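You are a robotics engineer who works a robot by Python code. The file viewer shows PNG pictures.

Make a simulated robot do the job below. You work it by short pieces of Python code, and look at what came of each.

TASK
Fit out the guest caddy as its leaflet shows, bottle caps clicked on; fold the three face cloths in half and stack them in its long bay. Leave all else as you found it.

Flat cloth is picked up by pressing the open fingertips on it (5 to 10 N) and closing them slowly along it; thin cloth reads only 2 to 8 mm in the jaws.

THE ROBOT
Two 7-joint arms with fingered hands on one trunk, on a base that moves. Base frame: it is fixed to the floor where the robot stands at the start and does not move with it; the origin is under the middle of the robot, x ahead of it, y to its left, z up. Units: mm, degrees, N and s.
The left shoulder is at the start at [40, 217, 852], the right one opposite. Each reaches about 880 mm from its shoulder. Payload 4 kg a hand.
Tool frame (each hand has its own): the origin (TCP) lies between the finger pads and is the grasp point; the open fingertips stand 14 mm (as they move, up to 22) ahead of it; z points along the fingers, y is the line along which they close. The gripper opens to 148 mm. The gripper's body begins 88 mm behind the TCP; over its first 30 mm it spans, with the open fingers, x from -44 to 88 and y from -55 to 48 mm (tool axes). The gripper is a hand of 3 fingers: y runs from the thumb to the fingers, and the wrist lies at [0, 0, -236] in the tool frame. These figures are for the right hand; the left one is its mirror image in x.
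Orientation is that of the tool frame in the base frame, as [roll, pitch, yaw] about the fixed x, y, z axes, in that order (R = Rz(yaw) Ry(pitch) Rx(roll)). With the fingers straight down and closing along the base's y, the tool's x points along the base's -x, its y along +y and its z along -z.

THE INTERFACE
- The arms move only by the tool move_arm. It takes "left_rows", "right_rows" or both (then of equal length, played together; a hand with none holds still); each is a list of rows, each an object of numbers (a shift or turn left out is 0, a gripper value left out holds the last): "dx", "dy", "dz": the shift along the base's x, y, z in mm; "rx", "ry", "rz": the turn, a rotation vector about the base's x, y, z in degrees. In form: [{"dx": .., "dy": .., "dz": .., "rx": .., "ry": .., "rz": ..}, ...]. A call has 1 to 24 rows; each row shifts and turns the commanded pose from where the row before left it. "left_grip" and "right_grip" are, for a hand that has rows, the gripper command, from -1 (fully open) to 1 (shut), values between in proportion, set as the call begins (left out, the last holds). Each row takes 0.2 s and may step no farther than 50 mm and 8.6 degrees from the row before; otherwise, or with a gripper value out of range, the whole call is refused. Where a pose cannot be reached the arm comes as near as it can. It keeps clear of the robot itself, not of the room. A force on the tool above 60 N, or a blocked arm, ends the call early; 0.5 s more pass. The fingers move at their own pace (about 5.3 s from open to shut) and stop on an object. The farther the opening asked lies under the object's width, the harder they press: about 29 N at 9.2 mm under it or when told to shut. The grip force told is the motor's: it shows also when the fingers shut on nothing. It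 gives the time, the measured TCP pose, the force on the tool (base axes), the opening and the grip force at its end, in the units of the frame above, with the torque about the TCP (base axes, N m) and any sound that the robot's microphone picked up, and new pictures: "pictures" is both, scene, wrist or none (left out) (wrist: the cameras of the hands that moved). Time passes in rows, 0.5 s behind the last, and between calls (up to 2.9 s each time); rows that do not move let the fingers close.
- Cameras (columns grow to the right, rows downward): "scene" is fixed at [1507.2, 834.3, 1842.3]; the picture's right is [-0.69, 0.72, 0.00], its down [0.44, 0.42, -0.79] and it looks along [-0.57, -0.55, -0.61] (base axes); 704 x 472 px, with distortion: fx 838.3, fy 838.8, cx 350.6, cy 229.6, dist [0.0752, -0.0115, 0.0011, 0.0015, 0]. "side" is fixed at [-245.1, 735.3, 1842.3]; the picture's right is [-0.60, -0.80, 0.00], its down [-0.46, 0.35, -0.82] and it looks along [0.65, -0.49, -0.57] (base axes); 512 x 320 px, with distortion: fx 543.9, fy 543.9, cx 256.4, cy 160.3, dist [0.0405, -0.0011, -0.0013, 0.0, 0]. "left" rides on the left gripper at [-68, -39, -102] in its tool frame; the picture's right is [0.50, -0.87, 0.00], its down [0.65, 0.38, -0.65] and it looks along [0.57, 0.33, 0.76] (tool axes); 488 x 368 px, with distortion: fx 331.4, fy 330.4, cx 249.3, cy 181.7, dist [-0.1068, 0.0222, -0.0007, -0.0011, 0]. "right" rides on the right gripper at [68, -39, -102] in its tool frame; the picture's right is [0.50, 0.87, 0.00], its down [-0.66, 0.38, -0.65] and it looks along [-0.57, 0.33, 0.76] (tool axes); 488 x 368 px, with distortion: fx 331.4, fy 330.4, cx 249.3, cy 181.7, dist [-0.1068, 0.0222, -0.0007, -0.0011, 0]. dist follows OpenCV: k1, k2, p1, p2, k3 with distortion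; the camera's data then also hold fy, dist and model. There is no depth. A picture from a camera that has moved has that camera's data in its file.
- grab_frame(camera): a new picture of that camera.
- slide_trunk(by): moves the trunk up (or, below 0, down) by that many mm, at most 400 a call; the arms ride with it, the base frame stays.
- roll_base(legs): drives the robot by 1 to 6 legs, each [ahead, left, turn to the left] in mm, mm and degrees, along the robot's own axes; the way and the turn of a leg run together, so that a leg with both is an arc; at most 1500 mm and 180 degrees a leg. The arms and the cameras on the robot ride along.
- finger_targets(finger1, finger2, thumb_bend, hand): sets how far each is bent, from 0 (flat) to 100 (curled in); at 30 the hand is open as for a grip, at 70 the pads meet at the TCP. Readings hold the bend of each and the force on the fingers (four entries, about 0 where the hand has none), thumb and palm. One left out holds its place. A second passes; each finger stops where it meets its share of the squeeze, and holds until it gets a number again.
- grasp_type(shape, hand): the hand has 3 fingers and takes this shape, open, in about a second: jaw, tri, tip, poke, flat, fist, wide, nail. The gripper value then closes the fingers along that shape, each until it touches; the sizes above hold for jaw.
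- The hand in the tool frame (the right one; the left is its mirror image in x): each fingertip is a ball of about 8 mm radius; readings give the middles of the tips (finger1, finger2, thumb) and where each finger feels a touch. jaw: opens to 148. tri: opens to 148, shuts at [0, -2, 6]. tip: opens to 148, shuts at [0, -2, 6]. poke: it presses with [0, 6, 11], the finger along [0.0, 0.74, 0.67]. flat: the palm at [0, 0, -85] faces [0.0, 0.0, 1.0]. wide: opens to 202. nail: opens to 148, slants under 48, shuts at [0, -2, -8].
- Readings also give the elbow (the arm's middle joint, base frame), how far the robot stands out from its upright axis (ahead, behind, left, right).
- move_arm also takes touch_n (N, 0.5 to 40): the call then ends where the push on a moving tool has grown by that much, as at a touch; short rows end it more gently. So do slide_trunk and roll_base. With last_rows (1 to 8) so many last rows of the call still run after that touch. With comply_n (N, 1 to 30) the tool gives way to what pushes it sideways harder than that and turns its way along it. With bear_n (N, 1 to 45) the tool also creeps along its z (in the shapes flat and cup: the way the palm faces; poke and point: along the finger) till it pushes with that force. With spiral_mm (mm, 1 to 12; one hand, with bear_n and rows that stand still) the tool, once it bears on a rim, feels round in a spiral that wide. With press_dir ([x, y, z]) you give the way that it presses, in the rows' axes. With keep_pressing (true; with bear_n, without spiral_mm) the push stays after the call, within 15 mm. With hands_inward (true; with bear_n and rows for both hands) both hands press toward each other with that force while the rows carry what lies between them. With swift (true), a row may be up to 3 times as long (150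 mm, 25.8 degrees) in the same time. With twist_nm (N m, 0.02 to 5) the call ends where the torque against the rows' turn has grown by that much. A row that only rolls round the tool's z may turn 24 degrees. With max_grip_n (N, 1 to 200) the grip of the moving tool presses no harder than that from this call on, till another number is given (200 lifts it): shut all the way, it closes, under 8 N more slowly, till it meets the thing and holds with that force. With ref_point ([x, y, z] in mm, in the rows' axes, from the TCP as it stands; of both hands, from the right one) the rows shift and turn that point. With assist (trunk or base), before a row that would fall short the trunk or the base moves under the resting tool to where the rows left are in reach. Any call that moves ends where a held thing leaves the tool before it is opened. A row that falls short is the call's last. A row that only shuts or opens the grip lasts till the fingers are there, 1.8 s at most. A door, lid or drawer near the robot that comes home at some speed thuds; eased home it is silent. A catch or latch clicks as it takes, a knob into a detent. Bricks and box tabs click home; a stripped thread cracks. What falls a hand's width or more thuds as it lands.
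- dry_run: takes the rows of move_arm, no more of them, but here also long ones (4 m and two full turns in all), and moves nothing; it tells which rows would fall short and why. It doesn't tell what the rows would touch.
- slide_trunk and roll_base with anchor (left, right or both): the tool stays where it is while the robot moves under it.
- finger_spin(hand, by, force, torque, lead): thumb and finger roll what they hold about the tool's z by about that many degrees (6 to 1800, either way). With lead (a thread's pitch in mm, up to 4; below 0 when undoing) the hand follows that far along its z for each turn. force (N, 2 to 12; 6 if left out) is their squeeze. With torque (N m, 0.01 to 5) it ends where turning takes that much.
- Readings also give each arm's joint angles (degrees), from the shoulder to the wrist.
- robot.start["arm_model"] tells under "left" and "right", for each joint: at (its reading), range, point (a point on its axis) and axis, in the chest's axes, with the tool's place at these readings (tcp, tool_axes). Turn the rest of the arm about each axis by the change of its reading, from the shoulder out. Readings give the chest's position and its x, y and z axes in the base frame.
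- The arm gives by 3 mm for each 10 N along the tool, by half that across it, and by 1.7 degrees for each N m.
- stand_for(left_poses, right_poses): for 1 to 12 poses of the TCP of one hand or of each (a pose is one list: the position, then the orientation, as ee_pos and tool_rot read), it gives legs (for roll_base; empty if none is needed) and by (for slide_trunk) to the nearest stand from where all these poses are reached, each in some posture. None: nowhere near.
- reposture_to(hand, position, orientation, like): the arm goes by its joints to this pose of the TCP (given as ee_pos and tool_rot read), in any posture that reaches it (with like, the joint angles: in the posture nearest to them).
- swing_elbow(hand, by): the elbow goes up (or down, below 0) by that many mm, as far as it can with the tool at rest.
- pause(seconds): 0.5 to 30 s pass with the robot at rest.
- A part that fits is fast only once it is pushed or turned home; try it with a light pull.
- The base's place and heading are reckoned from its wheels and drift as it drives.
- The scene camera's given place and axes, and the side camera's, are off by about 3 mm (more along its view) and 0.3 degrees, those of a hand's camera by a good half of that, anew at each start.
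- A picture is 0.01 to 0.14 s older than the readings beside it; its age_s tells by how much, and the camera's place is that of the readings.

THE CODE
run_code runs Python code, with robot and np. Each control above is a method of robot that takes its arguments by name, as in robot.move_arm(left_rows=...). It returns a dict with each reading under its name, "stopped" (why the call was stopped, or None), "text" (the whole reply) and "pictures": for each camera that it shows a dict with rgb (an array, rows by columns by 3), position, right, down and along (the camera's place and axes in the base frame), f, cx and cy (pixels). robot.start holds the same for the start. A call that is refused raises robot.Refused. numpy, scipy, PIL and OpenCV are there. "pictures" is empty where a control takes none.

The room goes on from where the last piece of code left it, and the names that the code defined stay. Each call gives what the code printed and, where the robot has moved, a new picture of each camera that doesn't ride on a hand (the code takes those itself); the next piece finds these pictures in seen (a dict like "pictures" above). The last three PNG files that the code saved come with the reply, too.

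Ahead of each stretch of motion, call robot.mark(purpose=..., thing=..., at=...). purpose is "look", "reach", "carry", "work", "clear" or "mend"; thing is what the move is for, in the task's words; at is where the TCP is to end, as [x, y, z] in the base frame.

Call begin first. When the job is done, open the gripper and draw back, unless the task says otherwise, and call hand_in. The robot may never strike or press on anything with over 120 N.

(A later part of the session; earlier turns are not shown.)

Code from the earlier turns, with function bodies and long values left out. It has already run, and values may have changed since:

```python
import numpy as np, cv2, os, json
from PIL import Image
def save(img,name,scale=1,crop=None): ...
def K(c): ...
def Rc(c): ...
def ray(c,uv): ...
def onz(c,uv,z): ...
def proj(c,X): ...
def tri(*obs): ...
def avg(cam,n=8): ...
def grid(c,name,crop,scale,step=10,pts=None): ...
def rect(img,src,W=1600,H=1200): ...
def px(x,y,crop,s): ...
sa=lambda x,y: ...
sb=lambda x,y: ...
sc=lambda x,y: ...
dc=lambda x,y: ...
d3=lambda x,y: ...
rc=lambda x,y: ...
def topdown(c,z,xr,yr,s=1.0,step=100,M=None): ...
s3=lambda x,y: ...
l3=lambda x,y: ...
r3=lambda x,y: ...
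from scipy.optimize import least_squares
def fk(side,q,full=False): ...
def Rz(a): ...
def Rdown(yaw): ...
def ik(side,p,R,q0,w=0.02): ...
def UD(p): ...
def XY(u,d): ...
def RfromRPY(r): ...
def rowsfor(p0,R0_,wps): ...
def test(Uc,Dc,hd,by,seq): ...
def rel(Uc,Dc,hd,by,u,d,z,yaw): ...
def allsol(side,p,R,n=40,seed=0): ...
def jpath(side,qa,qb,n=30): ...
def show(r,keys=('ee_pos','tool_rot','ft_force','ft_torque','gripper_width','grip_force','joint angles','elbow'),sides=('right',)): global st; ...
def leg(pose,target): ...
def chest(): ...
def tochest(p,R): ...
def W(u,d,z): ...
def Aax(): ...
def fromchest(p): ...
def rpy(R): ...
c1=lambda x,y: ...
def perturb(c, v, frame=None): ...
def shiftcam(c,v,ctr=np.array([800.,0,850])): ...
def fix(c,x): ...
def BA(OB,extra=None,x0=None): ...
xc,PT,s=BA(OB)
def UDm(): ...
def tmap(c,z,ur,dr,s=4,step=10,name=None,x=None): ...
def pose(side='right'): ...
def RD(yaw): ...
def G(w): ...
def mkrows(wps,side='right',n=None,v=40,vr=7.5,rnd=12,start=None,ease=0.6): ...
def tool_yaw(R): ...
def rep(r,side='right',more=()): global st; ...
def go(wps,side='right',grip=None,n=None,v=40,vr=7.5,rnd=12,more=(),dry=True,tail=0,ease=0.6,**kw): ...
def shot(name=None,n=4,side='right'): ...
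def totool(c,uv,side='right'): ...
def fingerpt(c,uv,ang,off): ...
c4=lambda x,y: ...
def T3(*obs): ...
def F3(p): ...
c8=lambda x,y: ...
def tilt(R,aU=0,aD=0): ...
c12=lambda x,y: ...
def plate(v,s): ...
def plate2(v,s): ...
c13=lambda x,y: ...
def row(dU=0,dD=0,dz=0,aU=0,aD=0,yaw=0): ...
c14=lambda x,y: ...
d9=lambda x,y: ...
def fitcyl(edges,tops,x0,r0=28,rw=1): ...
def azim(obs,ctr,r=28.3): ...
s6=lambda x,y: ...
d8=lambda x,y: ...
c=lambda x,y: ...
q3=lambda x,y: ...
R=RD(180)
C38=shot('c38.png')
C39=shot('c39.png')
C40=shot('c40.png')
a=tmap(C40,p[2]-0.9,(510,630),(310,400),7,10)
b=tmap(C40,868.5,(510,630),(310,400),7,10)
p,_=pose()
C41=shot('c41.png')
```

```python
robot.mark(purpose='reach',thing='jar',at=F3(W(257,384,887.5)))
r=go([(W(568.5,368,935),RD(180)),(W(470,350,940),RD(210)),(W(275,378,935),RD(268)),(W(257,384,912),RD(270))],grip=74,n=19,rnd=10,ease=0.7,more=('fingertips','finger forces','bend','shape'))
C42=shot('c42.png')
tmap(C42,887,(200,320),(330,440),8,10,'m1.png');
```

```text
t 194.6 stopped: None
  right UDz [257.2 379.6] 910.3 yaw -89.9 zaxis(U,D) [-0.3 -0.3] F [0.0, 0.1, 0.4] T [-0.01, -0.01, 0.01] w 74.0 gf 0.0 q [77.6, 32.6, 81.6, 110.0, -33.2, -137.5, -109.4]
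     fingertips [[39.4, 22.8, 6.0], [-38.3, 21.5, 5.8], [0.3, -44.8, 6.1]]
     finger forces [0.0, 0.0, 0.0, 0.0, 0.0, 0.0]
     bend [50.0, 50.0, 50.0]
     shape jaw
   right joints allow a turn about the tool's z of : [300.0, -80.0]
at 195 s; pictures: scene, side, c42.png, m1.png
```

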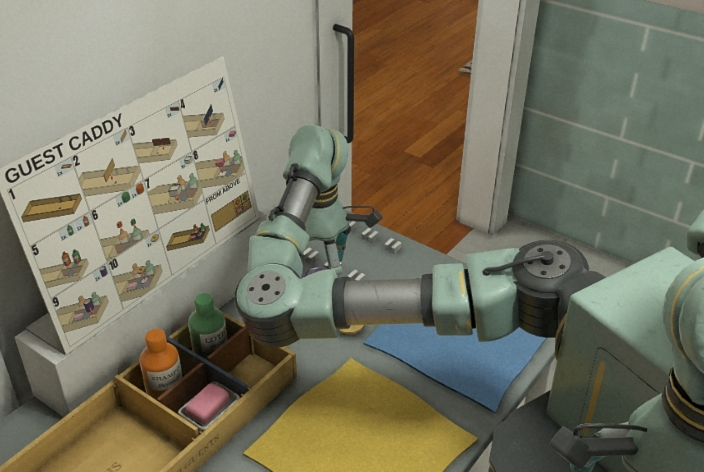

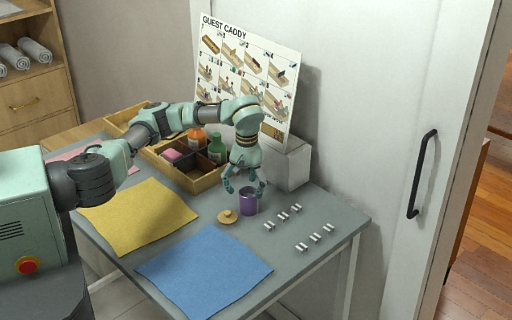

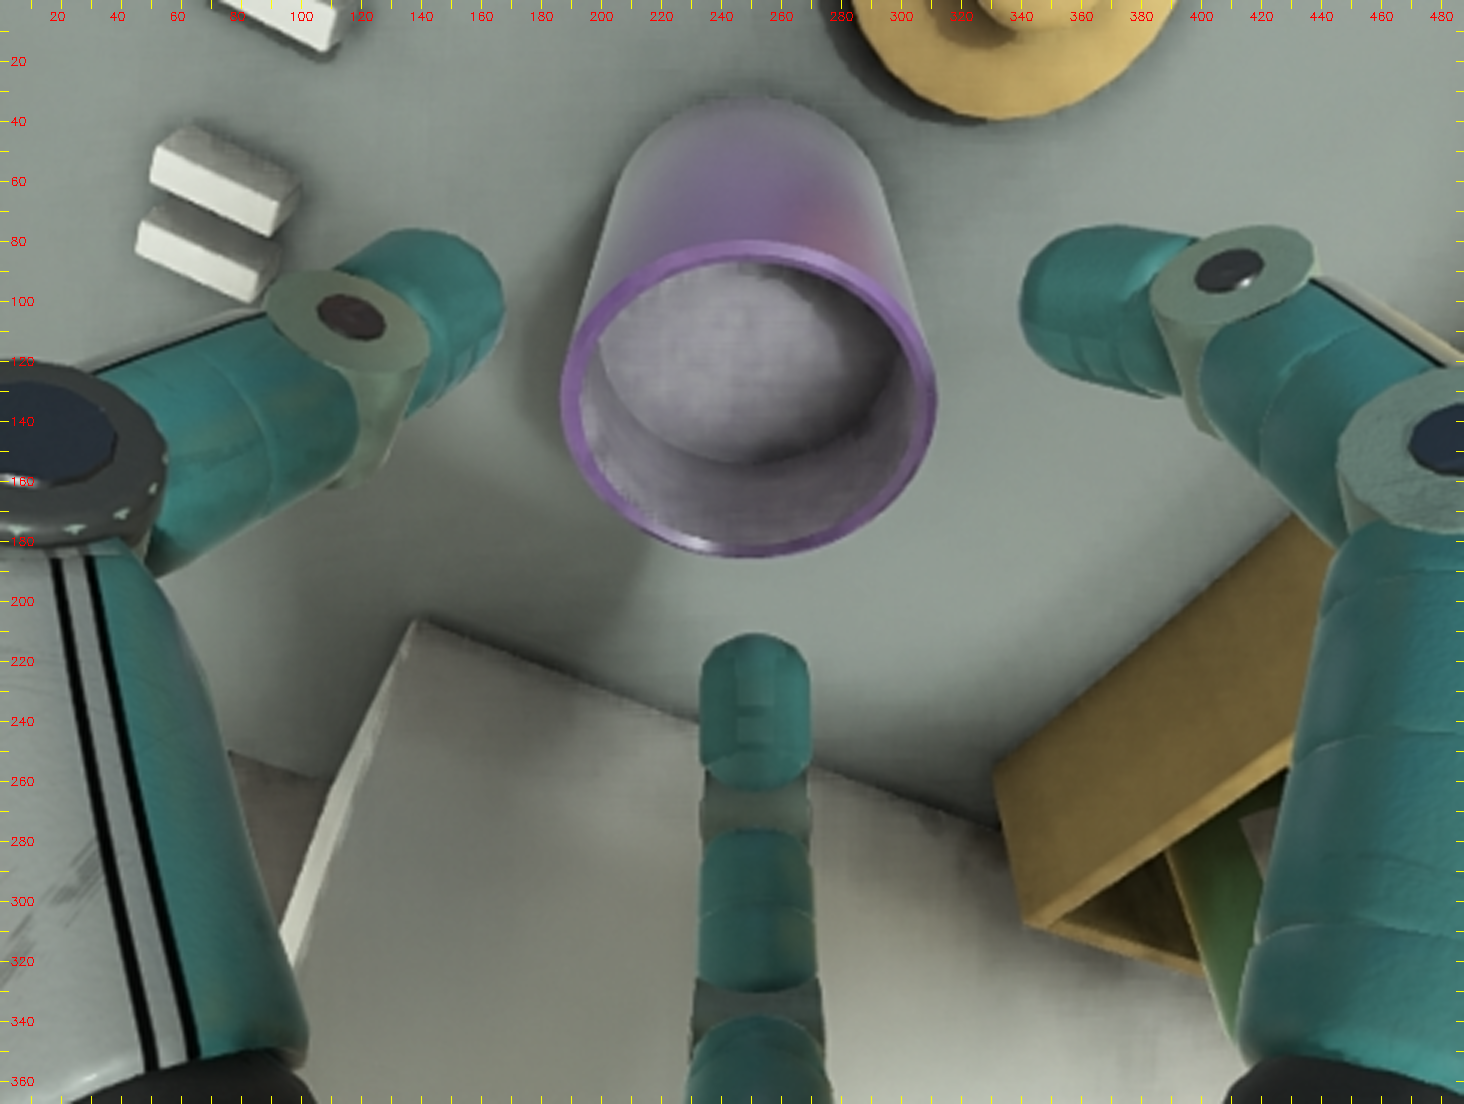

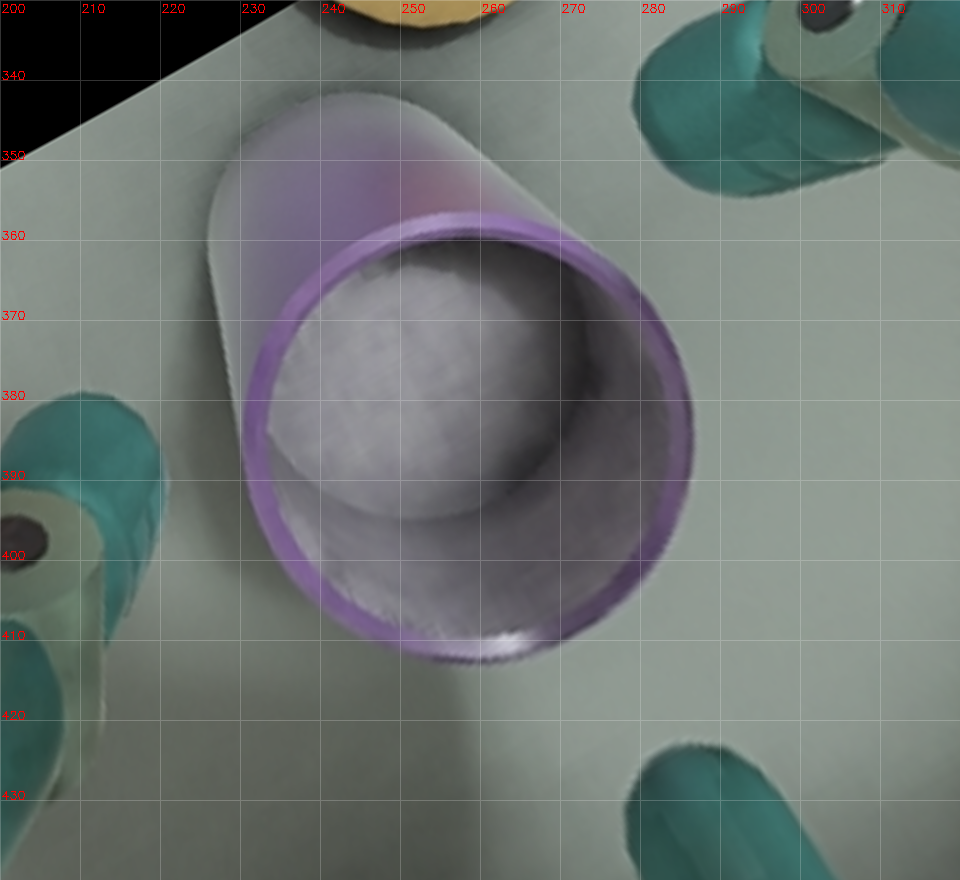

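```python
R=RD(270)
r=go([(W(257.7,384.2,902),R),(W(257.7,384.2,886.5),R)],n=4,rnd=4)
r=rep(robot.move_arm(right_rows=[{'dz':0.}],right_grip=G(44),max_grip_n=16),more=('fingertips','finger forces','bend'))
C43=shot('c43.png')
tmap(C43,887,(200,320),(330,440),8,10,'m1.png');
```

```text
t 195.7 stopped: None
  right UDz [257.6 384.2] 886.6 yaw -89.8 zaxis(U,D) [ 0. -0.] F [0.2, -0.3, 0.8] T [0.04, 0.03, 0.02] w 74.0 gf 0.0 q [75.0, 32.1, 85.2, 109.4, -31.4, -135.0, -109.8]
   right joints allow a turn about the tool's z of : [310.0, -90.0]
t 197.2 stopped: None
  right UDz [257.6 384.2] 886.1 yaw -90.0 zaxis(U,D) [-0.1  0. ] F [-0.6, -0.2, 0.9] T [0.0, -0.04, 0.03] w 52.4 gf 15.7 q [74.9, 32.0, 85.2, 109.4, -31.4, -134.9, -109.8]
     fingertips [[29.7, 16.2, 5.8], [-27.8, 16.2, 4.1], [0.5, -32.9, 5.5]]
     finger forces [12.6, 12.8, 0.0, 0.0, 12.4, 0.0]
     bend [57.0, 57.0, 56.0]
   left_mean force : [-0.78, -0.04, 0.2]
   right_mean force : [-0.06, -0.28, 0.83]
   right_touch : [[24.7, 14.0, 5.0], [-24.3, 13.2, 4.5], [1.1, -28.2, 5.1]]
   right joints allow a turn about the tool's z of : [310.0, -90.0]
at 197 s; pictures: scene, side, c43.png, m1.png
```

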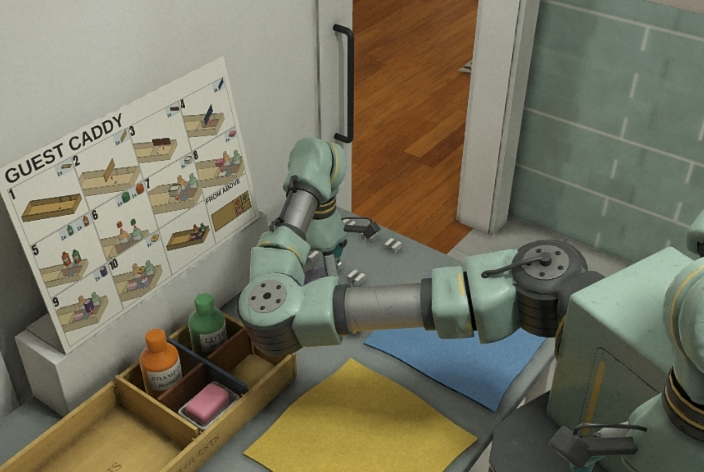

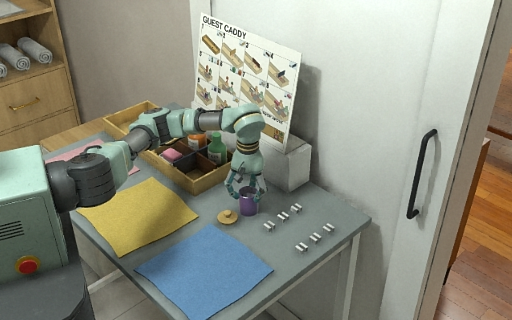

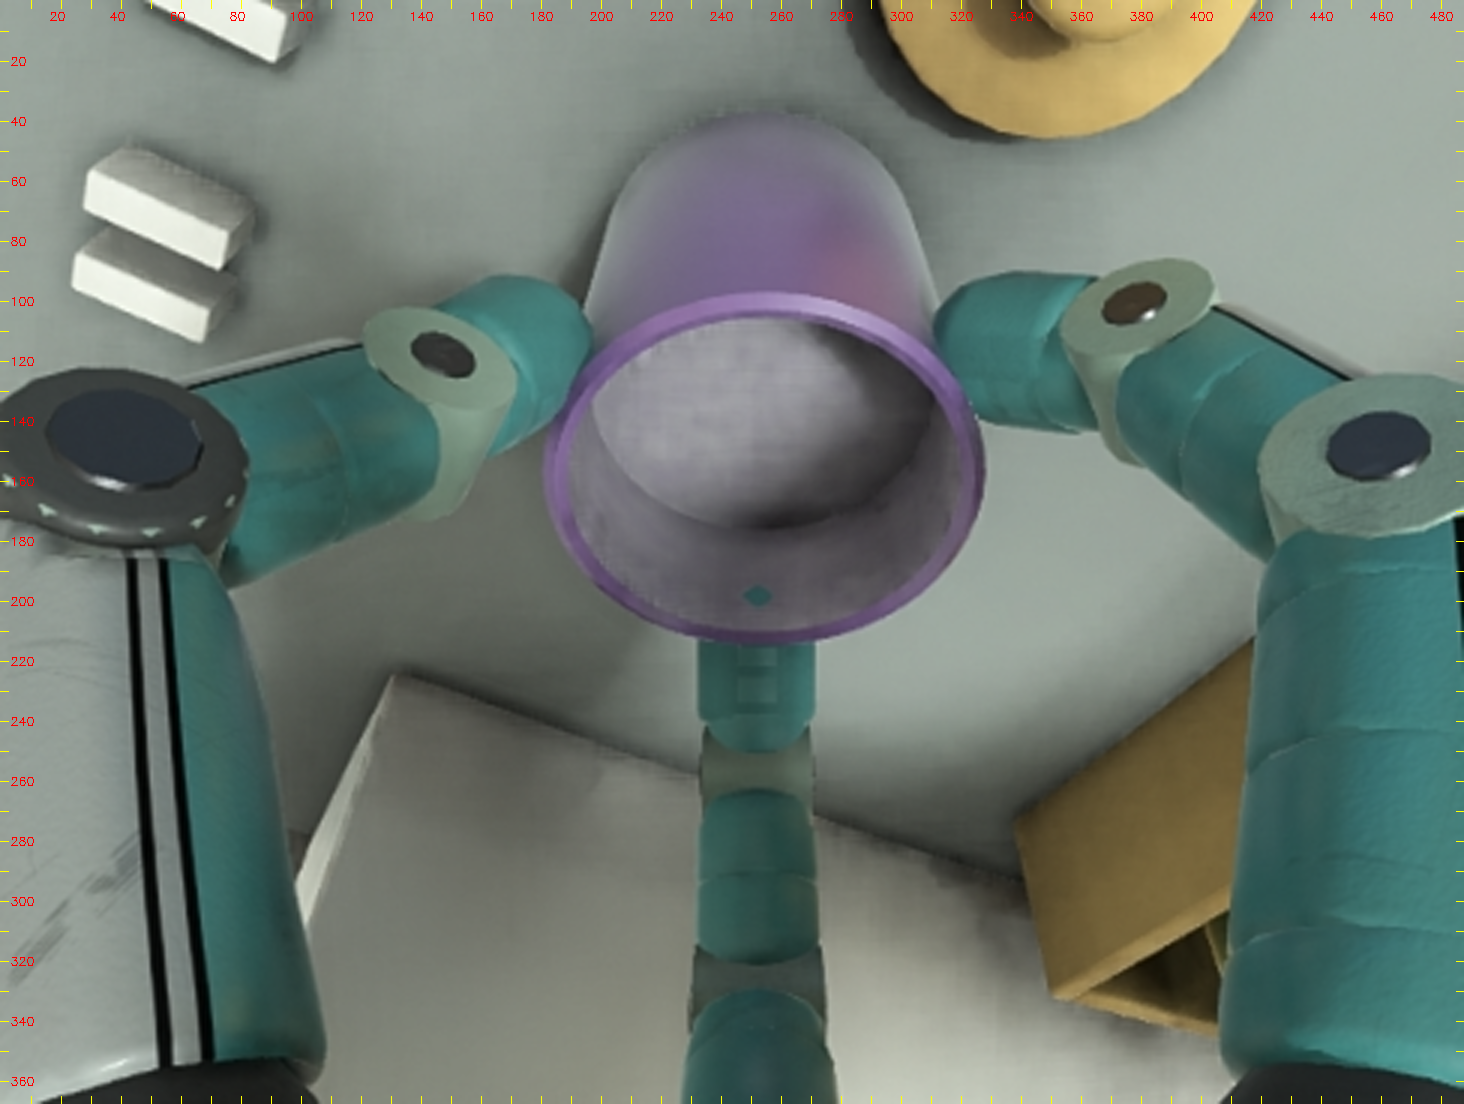

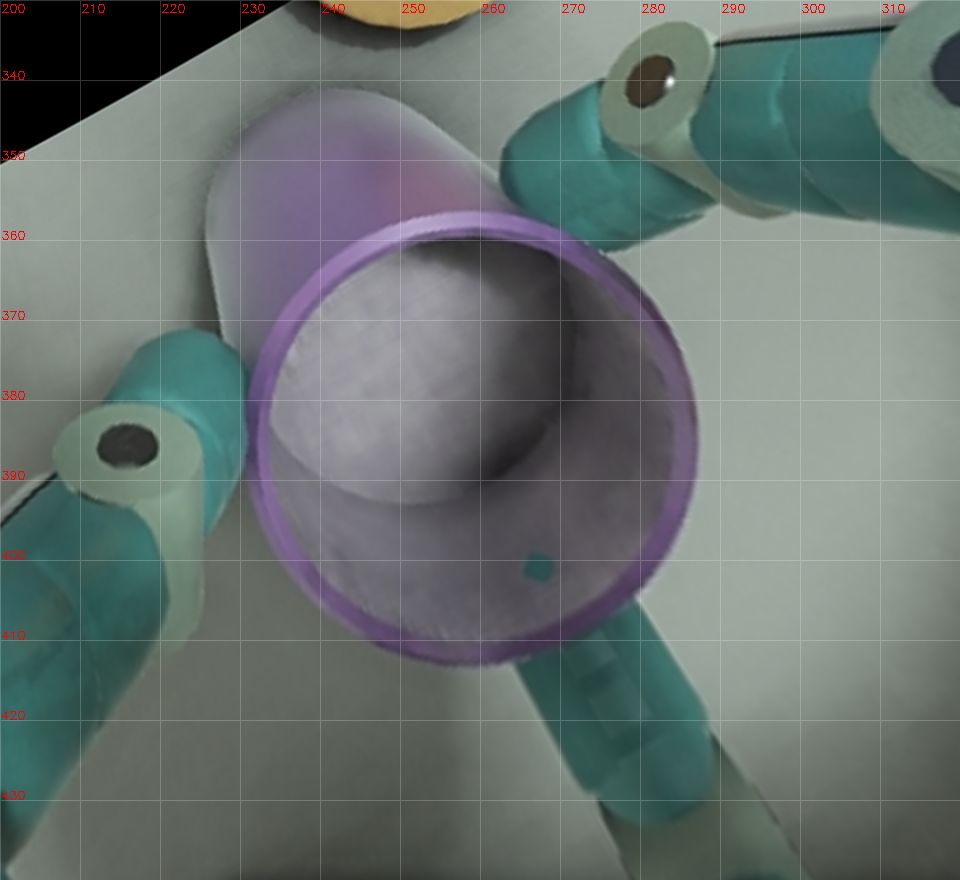

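```python
robot.mark(purpose='carry',thing='jar',at=F3(W(468.7,359,891)))
r=go([(W(262,382,935),R),(W(330,362,962),R),(W(468.5,359,964),R),(W(468.7,359,902),R)],n=14,rnd=11,ease=0.7,more=('fingertips','finger forces'))
C44=shot('c44.png')
r=go([(W(468.7,359,886),R)],n=4,touch_n=3,more=('fingertips','finger forces'))
C45=shot('c45.png')
tmap(C45,892,(400,540),(300,420),7,10,'m1.png');
```

```text
t 200.6 stopped: None
  right UDz [469.8 358.9] 903.0 yaw -89.9 zaxis(U,D) [0.1 0.4] F [0.1, -0.4, -1.4] T [0.07, 0.01, 0.02] w 52.4 gf 15.8 q [82.2, 3.9, 79.4, 109.0, -39.1, -129.0, -85.6]
     fingertips [[29.7, 16.2, 5.8], [-27.8, 16.2, 4.1], [0.5, -32.9, 5.5]]
     finger forces [13.3, 13.0, 0.1, 0.0, 12.2, 0.1]
   right_touch : [[23.5, 14.1, 5.4], [-22.5, 13.5, 5.1], [-0.4, -27.5, 4.5]]
   right joints allow a turn about the tool's z of : [270.0, -110.0]
t 202.1 stopped: stopped in row 4 (right hand): the force on the tool changed by as much as was asked; the commanded pose now lies on the row's line, as far along as the tool got
  right UDz [469.3 358.2] 892.0 yaw -89.9 zaxis(U,D) [-0.3 -0.1] F [0.0, 0.6, 0.2] T [0.0, 0.0, 0.0] w 52.0 gf 15.0 q [80.9, 3.9, 79.7, 108.7, -38.1, -129.5, -84.9]
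     fingertips [[28.6, 17.0, 4.5], [-27.8, 16.2, 4.1], [0.0, -32.2, 5.3]]
     finger forces [14.1, 13.0, 0.0, 0.0, 12.4, 0.0]
   right_touch : [[24.3, 15.3, 5.5], [-22.6, 13.1, 5.2], [1.3, -26.6, 4.5]]
   right joints allow a turn about the tool's z of : [280.0, -110.0]
   stopped in row 4 (right hand) : the force on the tool changed by as much as was asked; the commanded pose now lies on the row's line, as far along as the tool got
at 202 s; pictures: scene, side, c44.png, c45.png, m1.png
```

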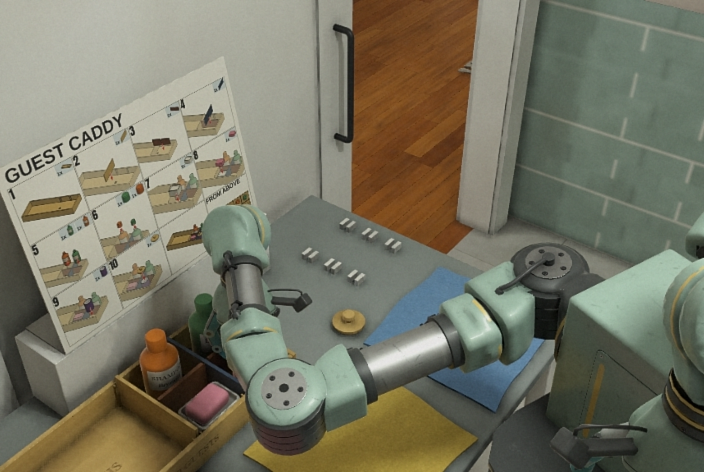

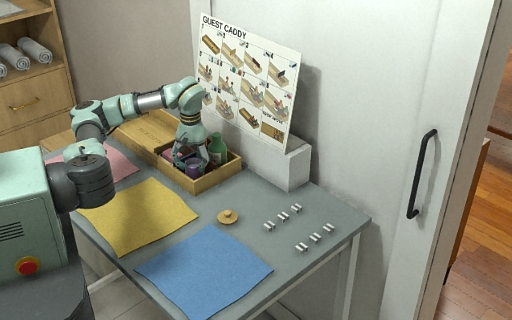

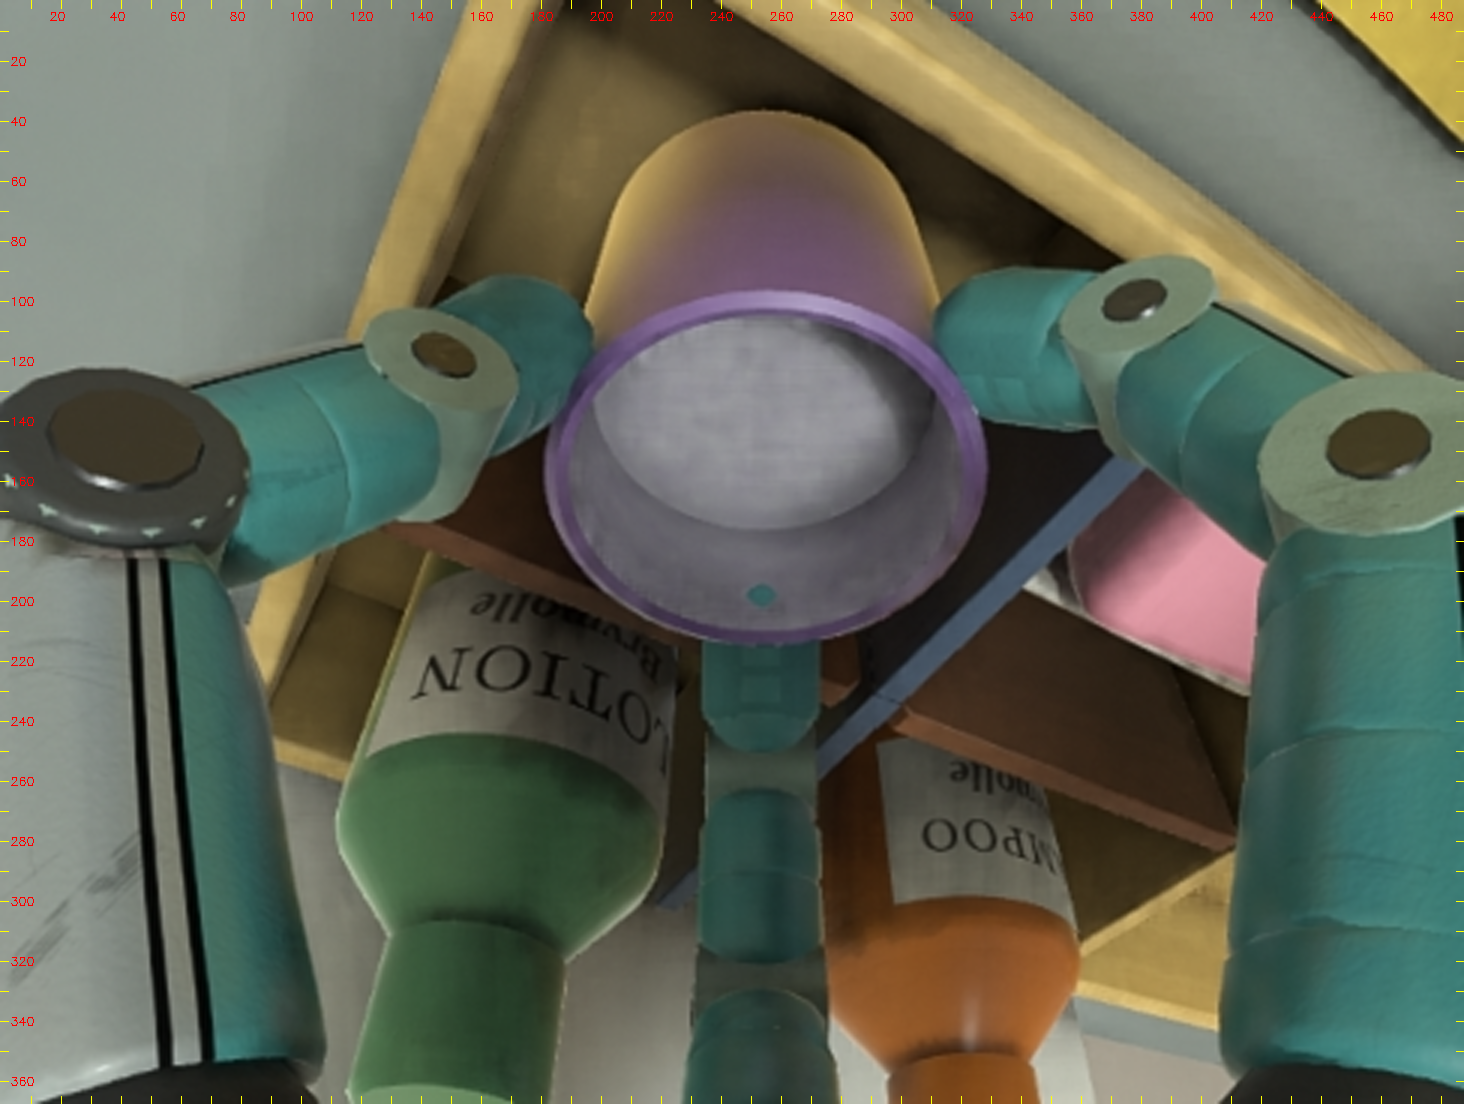

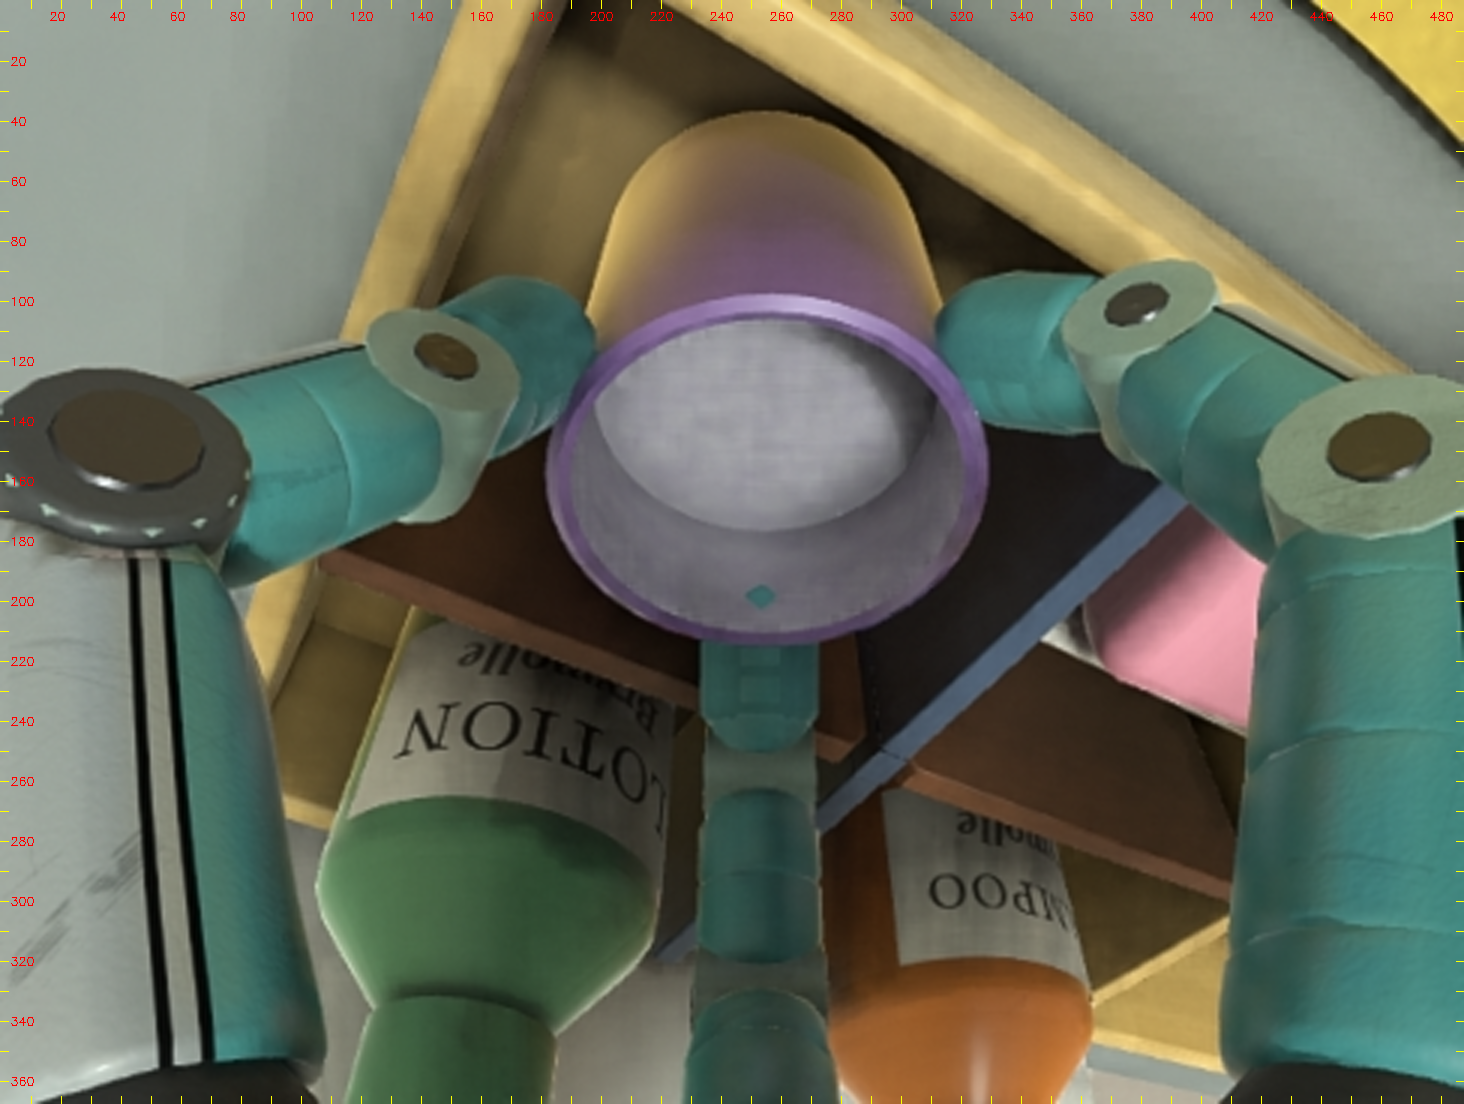

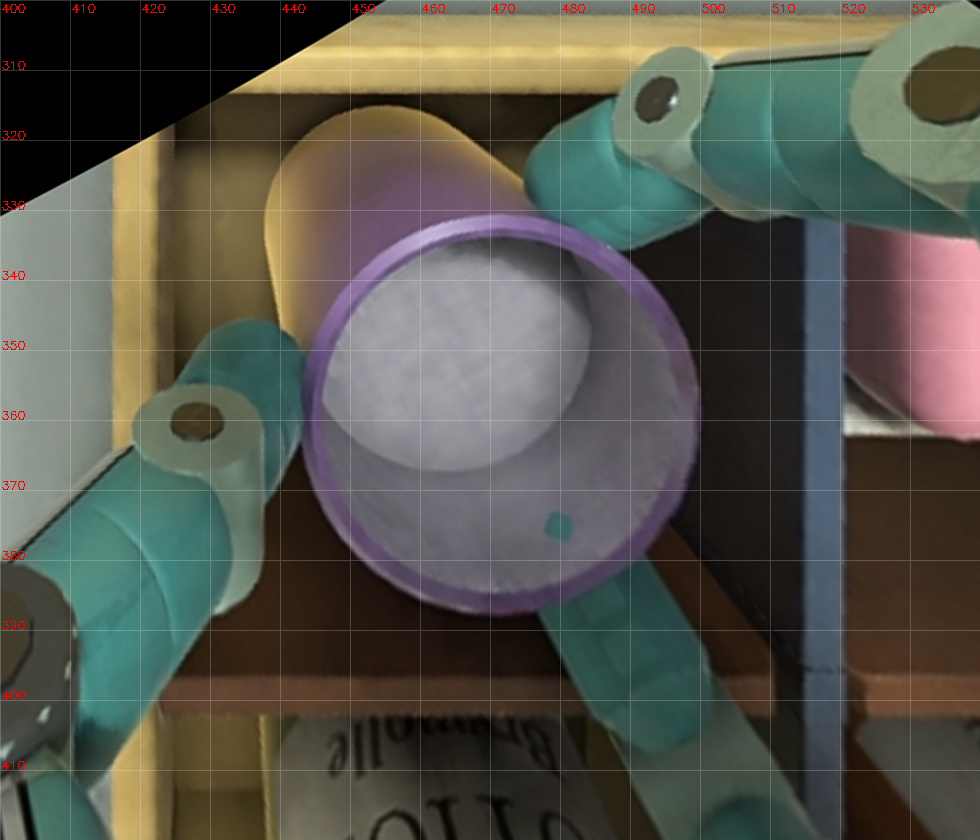

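```python
robot.mark(purpose='clear',thing='jar',at=F3(pose()[0]))
r=rep(robot.move_arm(right_rows=[{'dz':0.}],right_grip=G(61)),more=('fingertips','finger forces','bend'))
C46=shot()
grid(C38,'g1.png',(95,190,235,300),8)
tmap(C46,892,(400,540),(300,420),7,10,'m1.png');
```

```text
t 204.0 stopped: None
  right UDz [468.8 358.6] 892.1 yaw -89.9 zaxis(U,D) [0.  0.3] F [-0.2, 0.1, 0.2] T [0.02, -0.03, 0.01] w 60.8 gf 0.0 q [80.9, 4.0, 79.7, 109.0, -37.8, -129.4, -85.2]
     fingertips [[33.3, 19.0, 5.0], [-31.5, 18.6, 5.6], [-0.3, -38.3, 6.4]]
     finger forces [0.0, 0.2, 0.1, 0.0, 0.0, 0.0]
     bend [54.0, 54.0, 53.0]
   left_mean force : [-0.91, 0.15, 0.44]
   right_mean force : [-0.17, -0.01, 0.26]
   right joints allow a turn about the tool's z of : [280.0, -110.0]
at 204 s; pictures: scene, side, g1.png, m1.png
```

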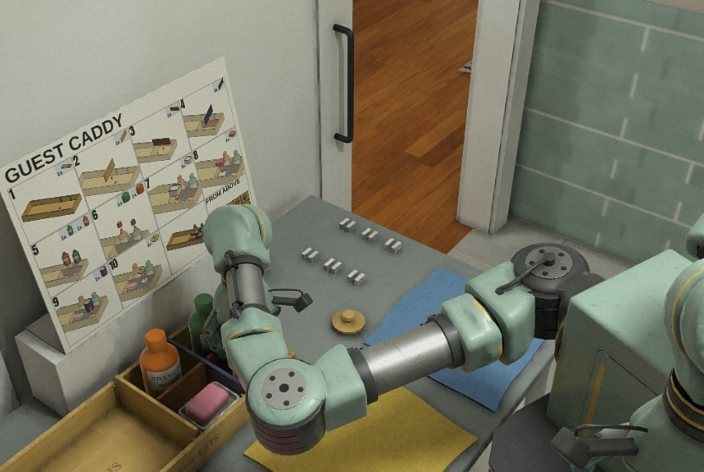

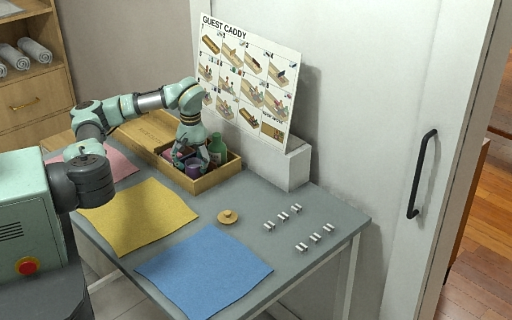

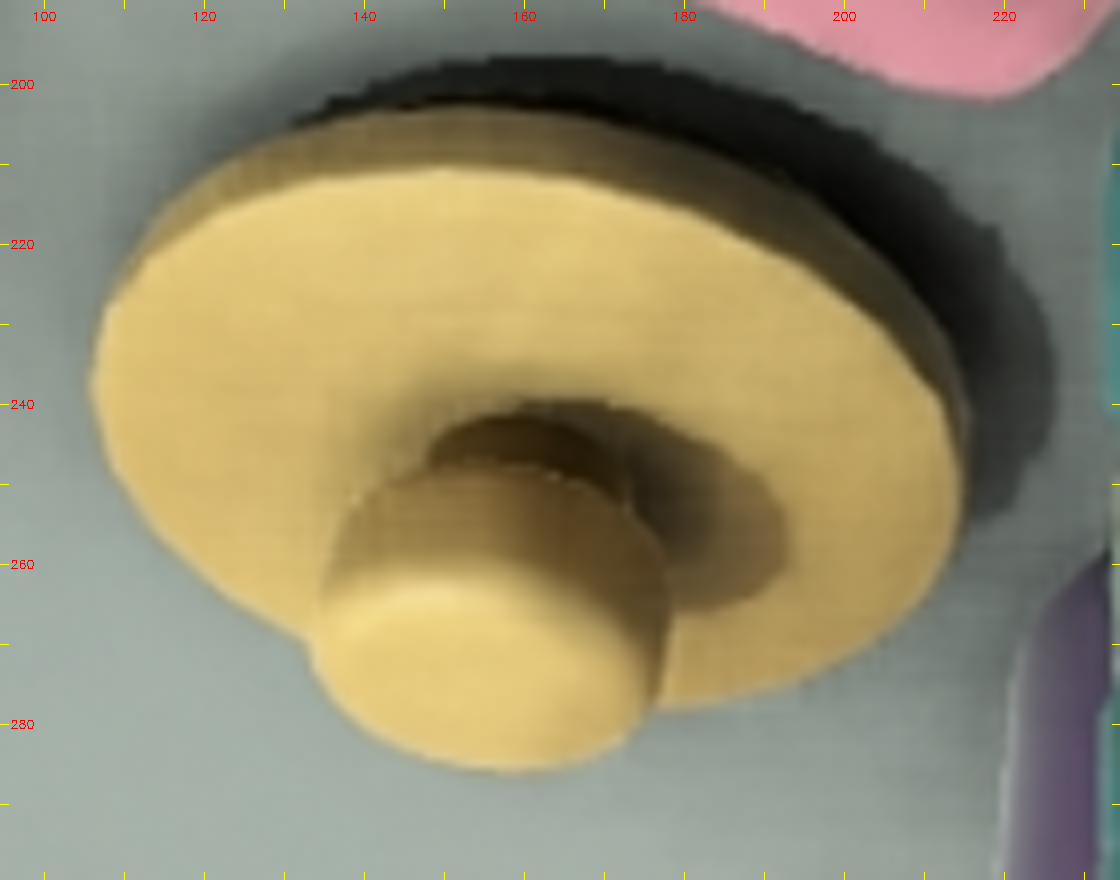

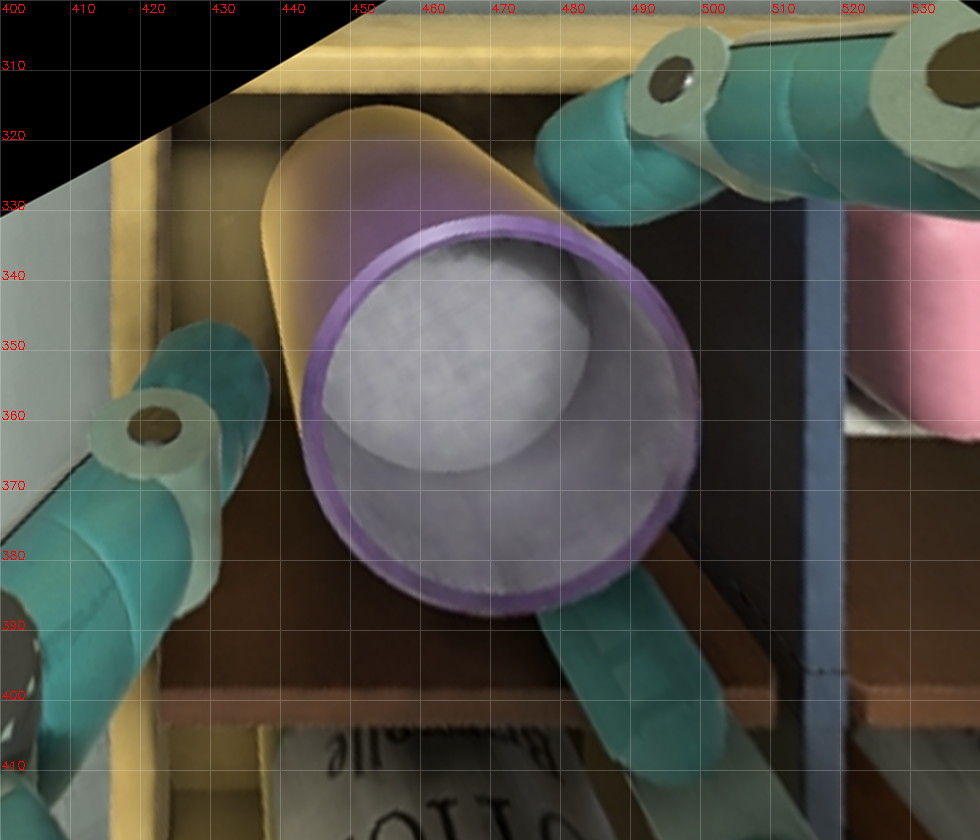

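```python
def fitcirc(obs,x0,r=None):
    Rr=[ray(fix(c,xc),uv) for c,uv in obs]
    def f(x):
        res=[]
        for o,d in Rr:
            P=o+d*(x[2]-o[2])/d[2]; res.append(np.linalg.norm(P[:2]-XY(x[0],x[1]))-x[3])
        if r: res.append((x[3]-r)*5)
        return res
    s=least_squares(f,x0); return s.x.round(2),np.abs(s.fun).max().round(2)
cr=(95,190,235,300)
top=[(C38,px(x,y,cr,8)) for x,y in [(110,303),(200,215),(320,177),(450,167),(580,178),(700,210),(800,258),(880,322),(940,400),(961,480),(945,560),(890,630),(800,685),(690,710),(92,380),(115,470),(175,550),(270,620)]]
top2=[(C43,(x/3,y/3)) for x,y in [(888,5),(925,65),(980,115),(1050,138),(1120,126),(1180,88),(1225,45),(1252,5)]]+[(C42,(x/3,y/3)) for x,y in [(857,5),(885,58),(935,100),(1000,119),(1070,104),(1125,62),(1165,12)]]
print('disc top',fitcirc(top+top2,[266,314,830,29]))
x=fitcirc(top+top2,[266,314,830,29])[0]
def zat(c,uv,ctr,r):
    o,d=ray(fix(c,xc),uv); q=o[:2]-XY(*ctr); a=d[:2]@d[:2]; b=2*q@d[:2]; cc=q@q-r*r; D_=b*b-4*a*cc
    return [round(float(o[2]+d[2]*(-b+s*np.sqrt(max(D_,0)))/(2*a)),1) for s in(-1,1)], round(float(np.sqrt(max(cc+r*r-b*b/4/a,0))),1)
print('disc bottom',zat(C38,px(470,105,cr,8),x[:2],x[3]))
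print('knob sides',zat(C38,px(318,610,cr,8),x[:2],10),zat(C38,px(672,620,cr,8),x[:2],10))
print('knob bottom',zat(C38,px(500,462,cr,8),x[:2],10),'top edge near',zat(C38,px(490,590,cr,8),x[:2],9.2),'far',zat(C38,px(500,772,cr,8),x[:2],9))
print('neck',zat(C38,px(430,455,cr,8),x[:2],6),zat(C38,px(630,500,cr,8),x[:2],6),zat(C38,px(520,415,cr,8),x[:2],6.3))
jt=lambda c,pts:[(c,(a/3,b/3)) for a,b in pts]
print('jar',fitcirc(jt(C42,[(560,400),(937,400),(748,239),(748,558),(610,295),(885,292),(615,510),(880,513)])+jt(C43,[(543,470),(985,465),(765,291),(765,646),(600,352),(925,345),(610,590),(920,590)]),[258,384,887,28]))
```

```text
disc top (array([268.93, 313.45, 833.01,  28.32]), np.float64(1.54))
disc bottom ([827.9, 777.8], 10.2)
knob sides ([847.4, 847.4], 10.2) ([843.1, 843.1], 11.3)
knob bottom ([840.4, 825.8], 1.6) top edge near ([849.2, 836.8], 0.3) far ([860.6, 850.5], 2.8)
neck ([833.9, 833.9], 6.1) ([834.2, 834.2], 7.2) ([833.8, 824.3], 1.1)
jar (array([258.59, 384.06, 887.94,  27.96]), np.float64(0.62))
at 204 s; pictures: none, as the robot has not moved
```

```python
R=RD(270)
robot.mark(purpose='reach',thing='jar lid',at=F3(W(267,313.5,849.3)))
r=go([(W(468.8,358.4,932),R),(W(330,325,925),R),(W(269,314,900),R),(W(267,313.5,880),R)],n=12,rnd=10,ease=0.7)
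C47=shot('c47.png')
a=tmap(C47,832.5,(220,320),(270,360),7,10); b=tmap(C47,849.5,(220,320),(270,360),7,10)
Image.fromarray(np.hstack([a,b])).save('m1.png')
```

```text
t 206.9 stopped: None
  right UDz [266.7 314.2] 879.7 yaw -90.3 zaxis(U,D) [ 0.2 -0.4] F [0.1, -0.3, 0.7] T [0.05, 0.01, 0.01] w 61.2 gf 0.0 q [73.5, 27.0, 85.9, 125.1, -31.5, -138.7, -117.8]
   right joints allow a turn about the tool's z of : [320.0, -70.0]
at 207 s; pictures: scene, side, c47.png, m1.png
```

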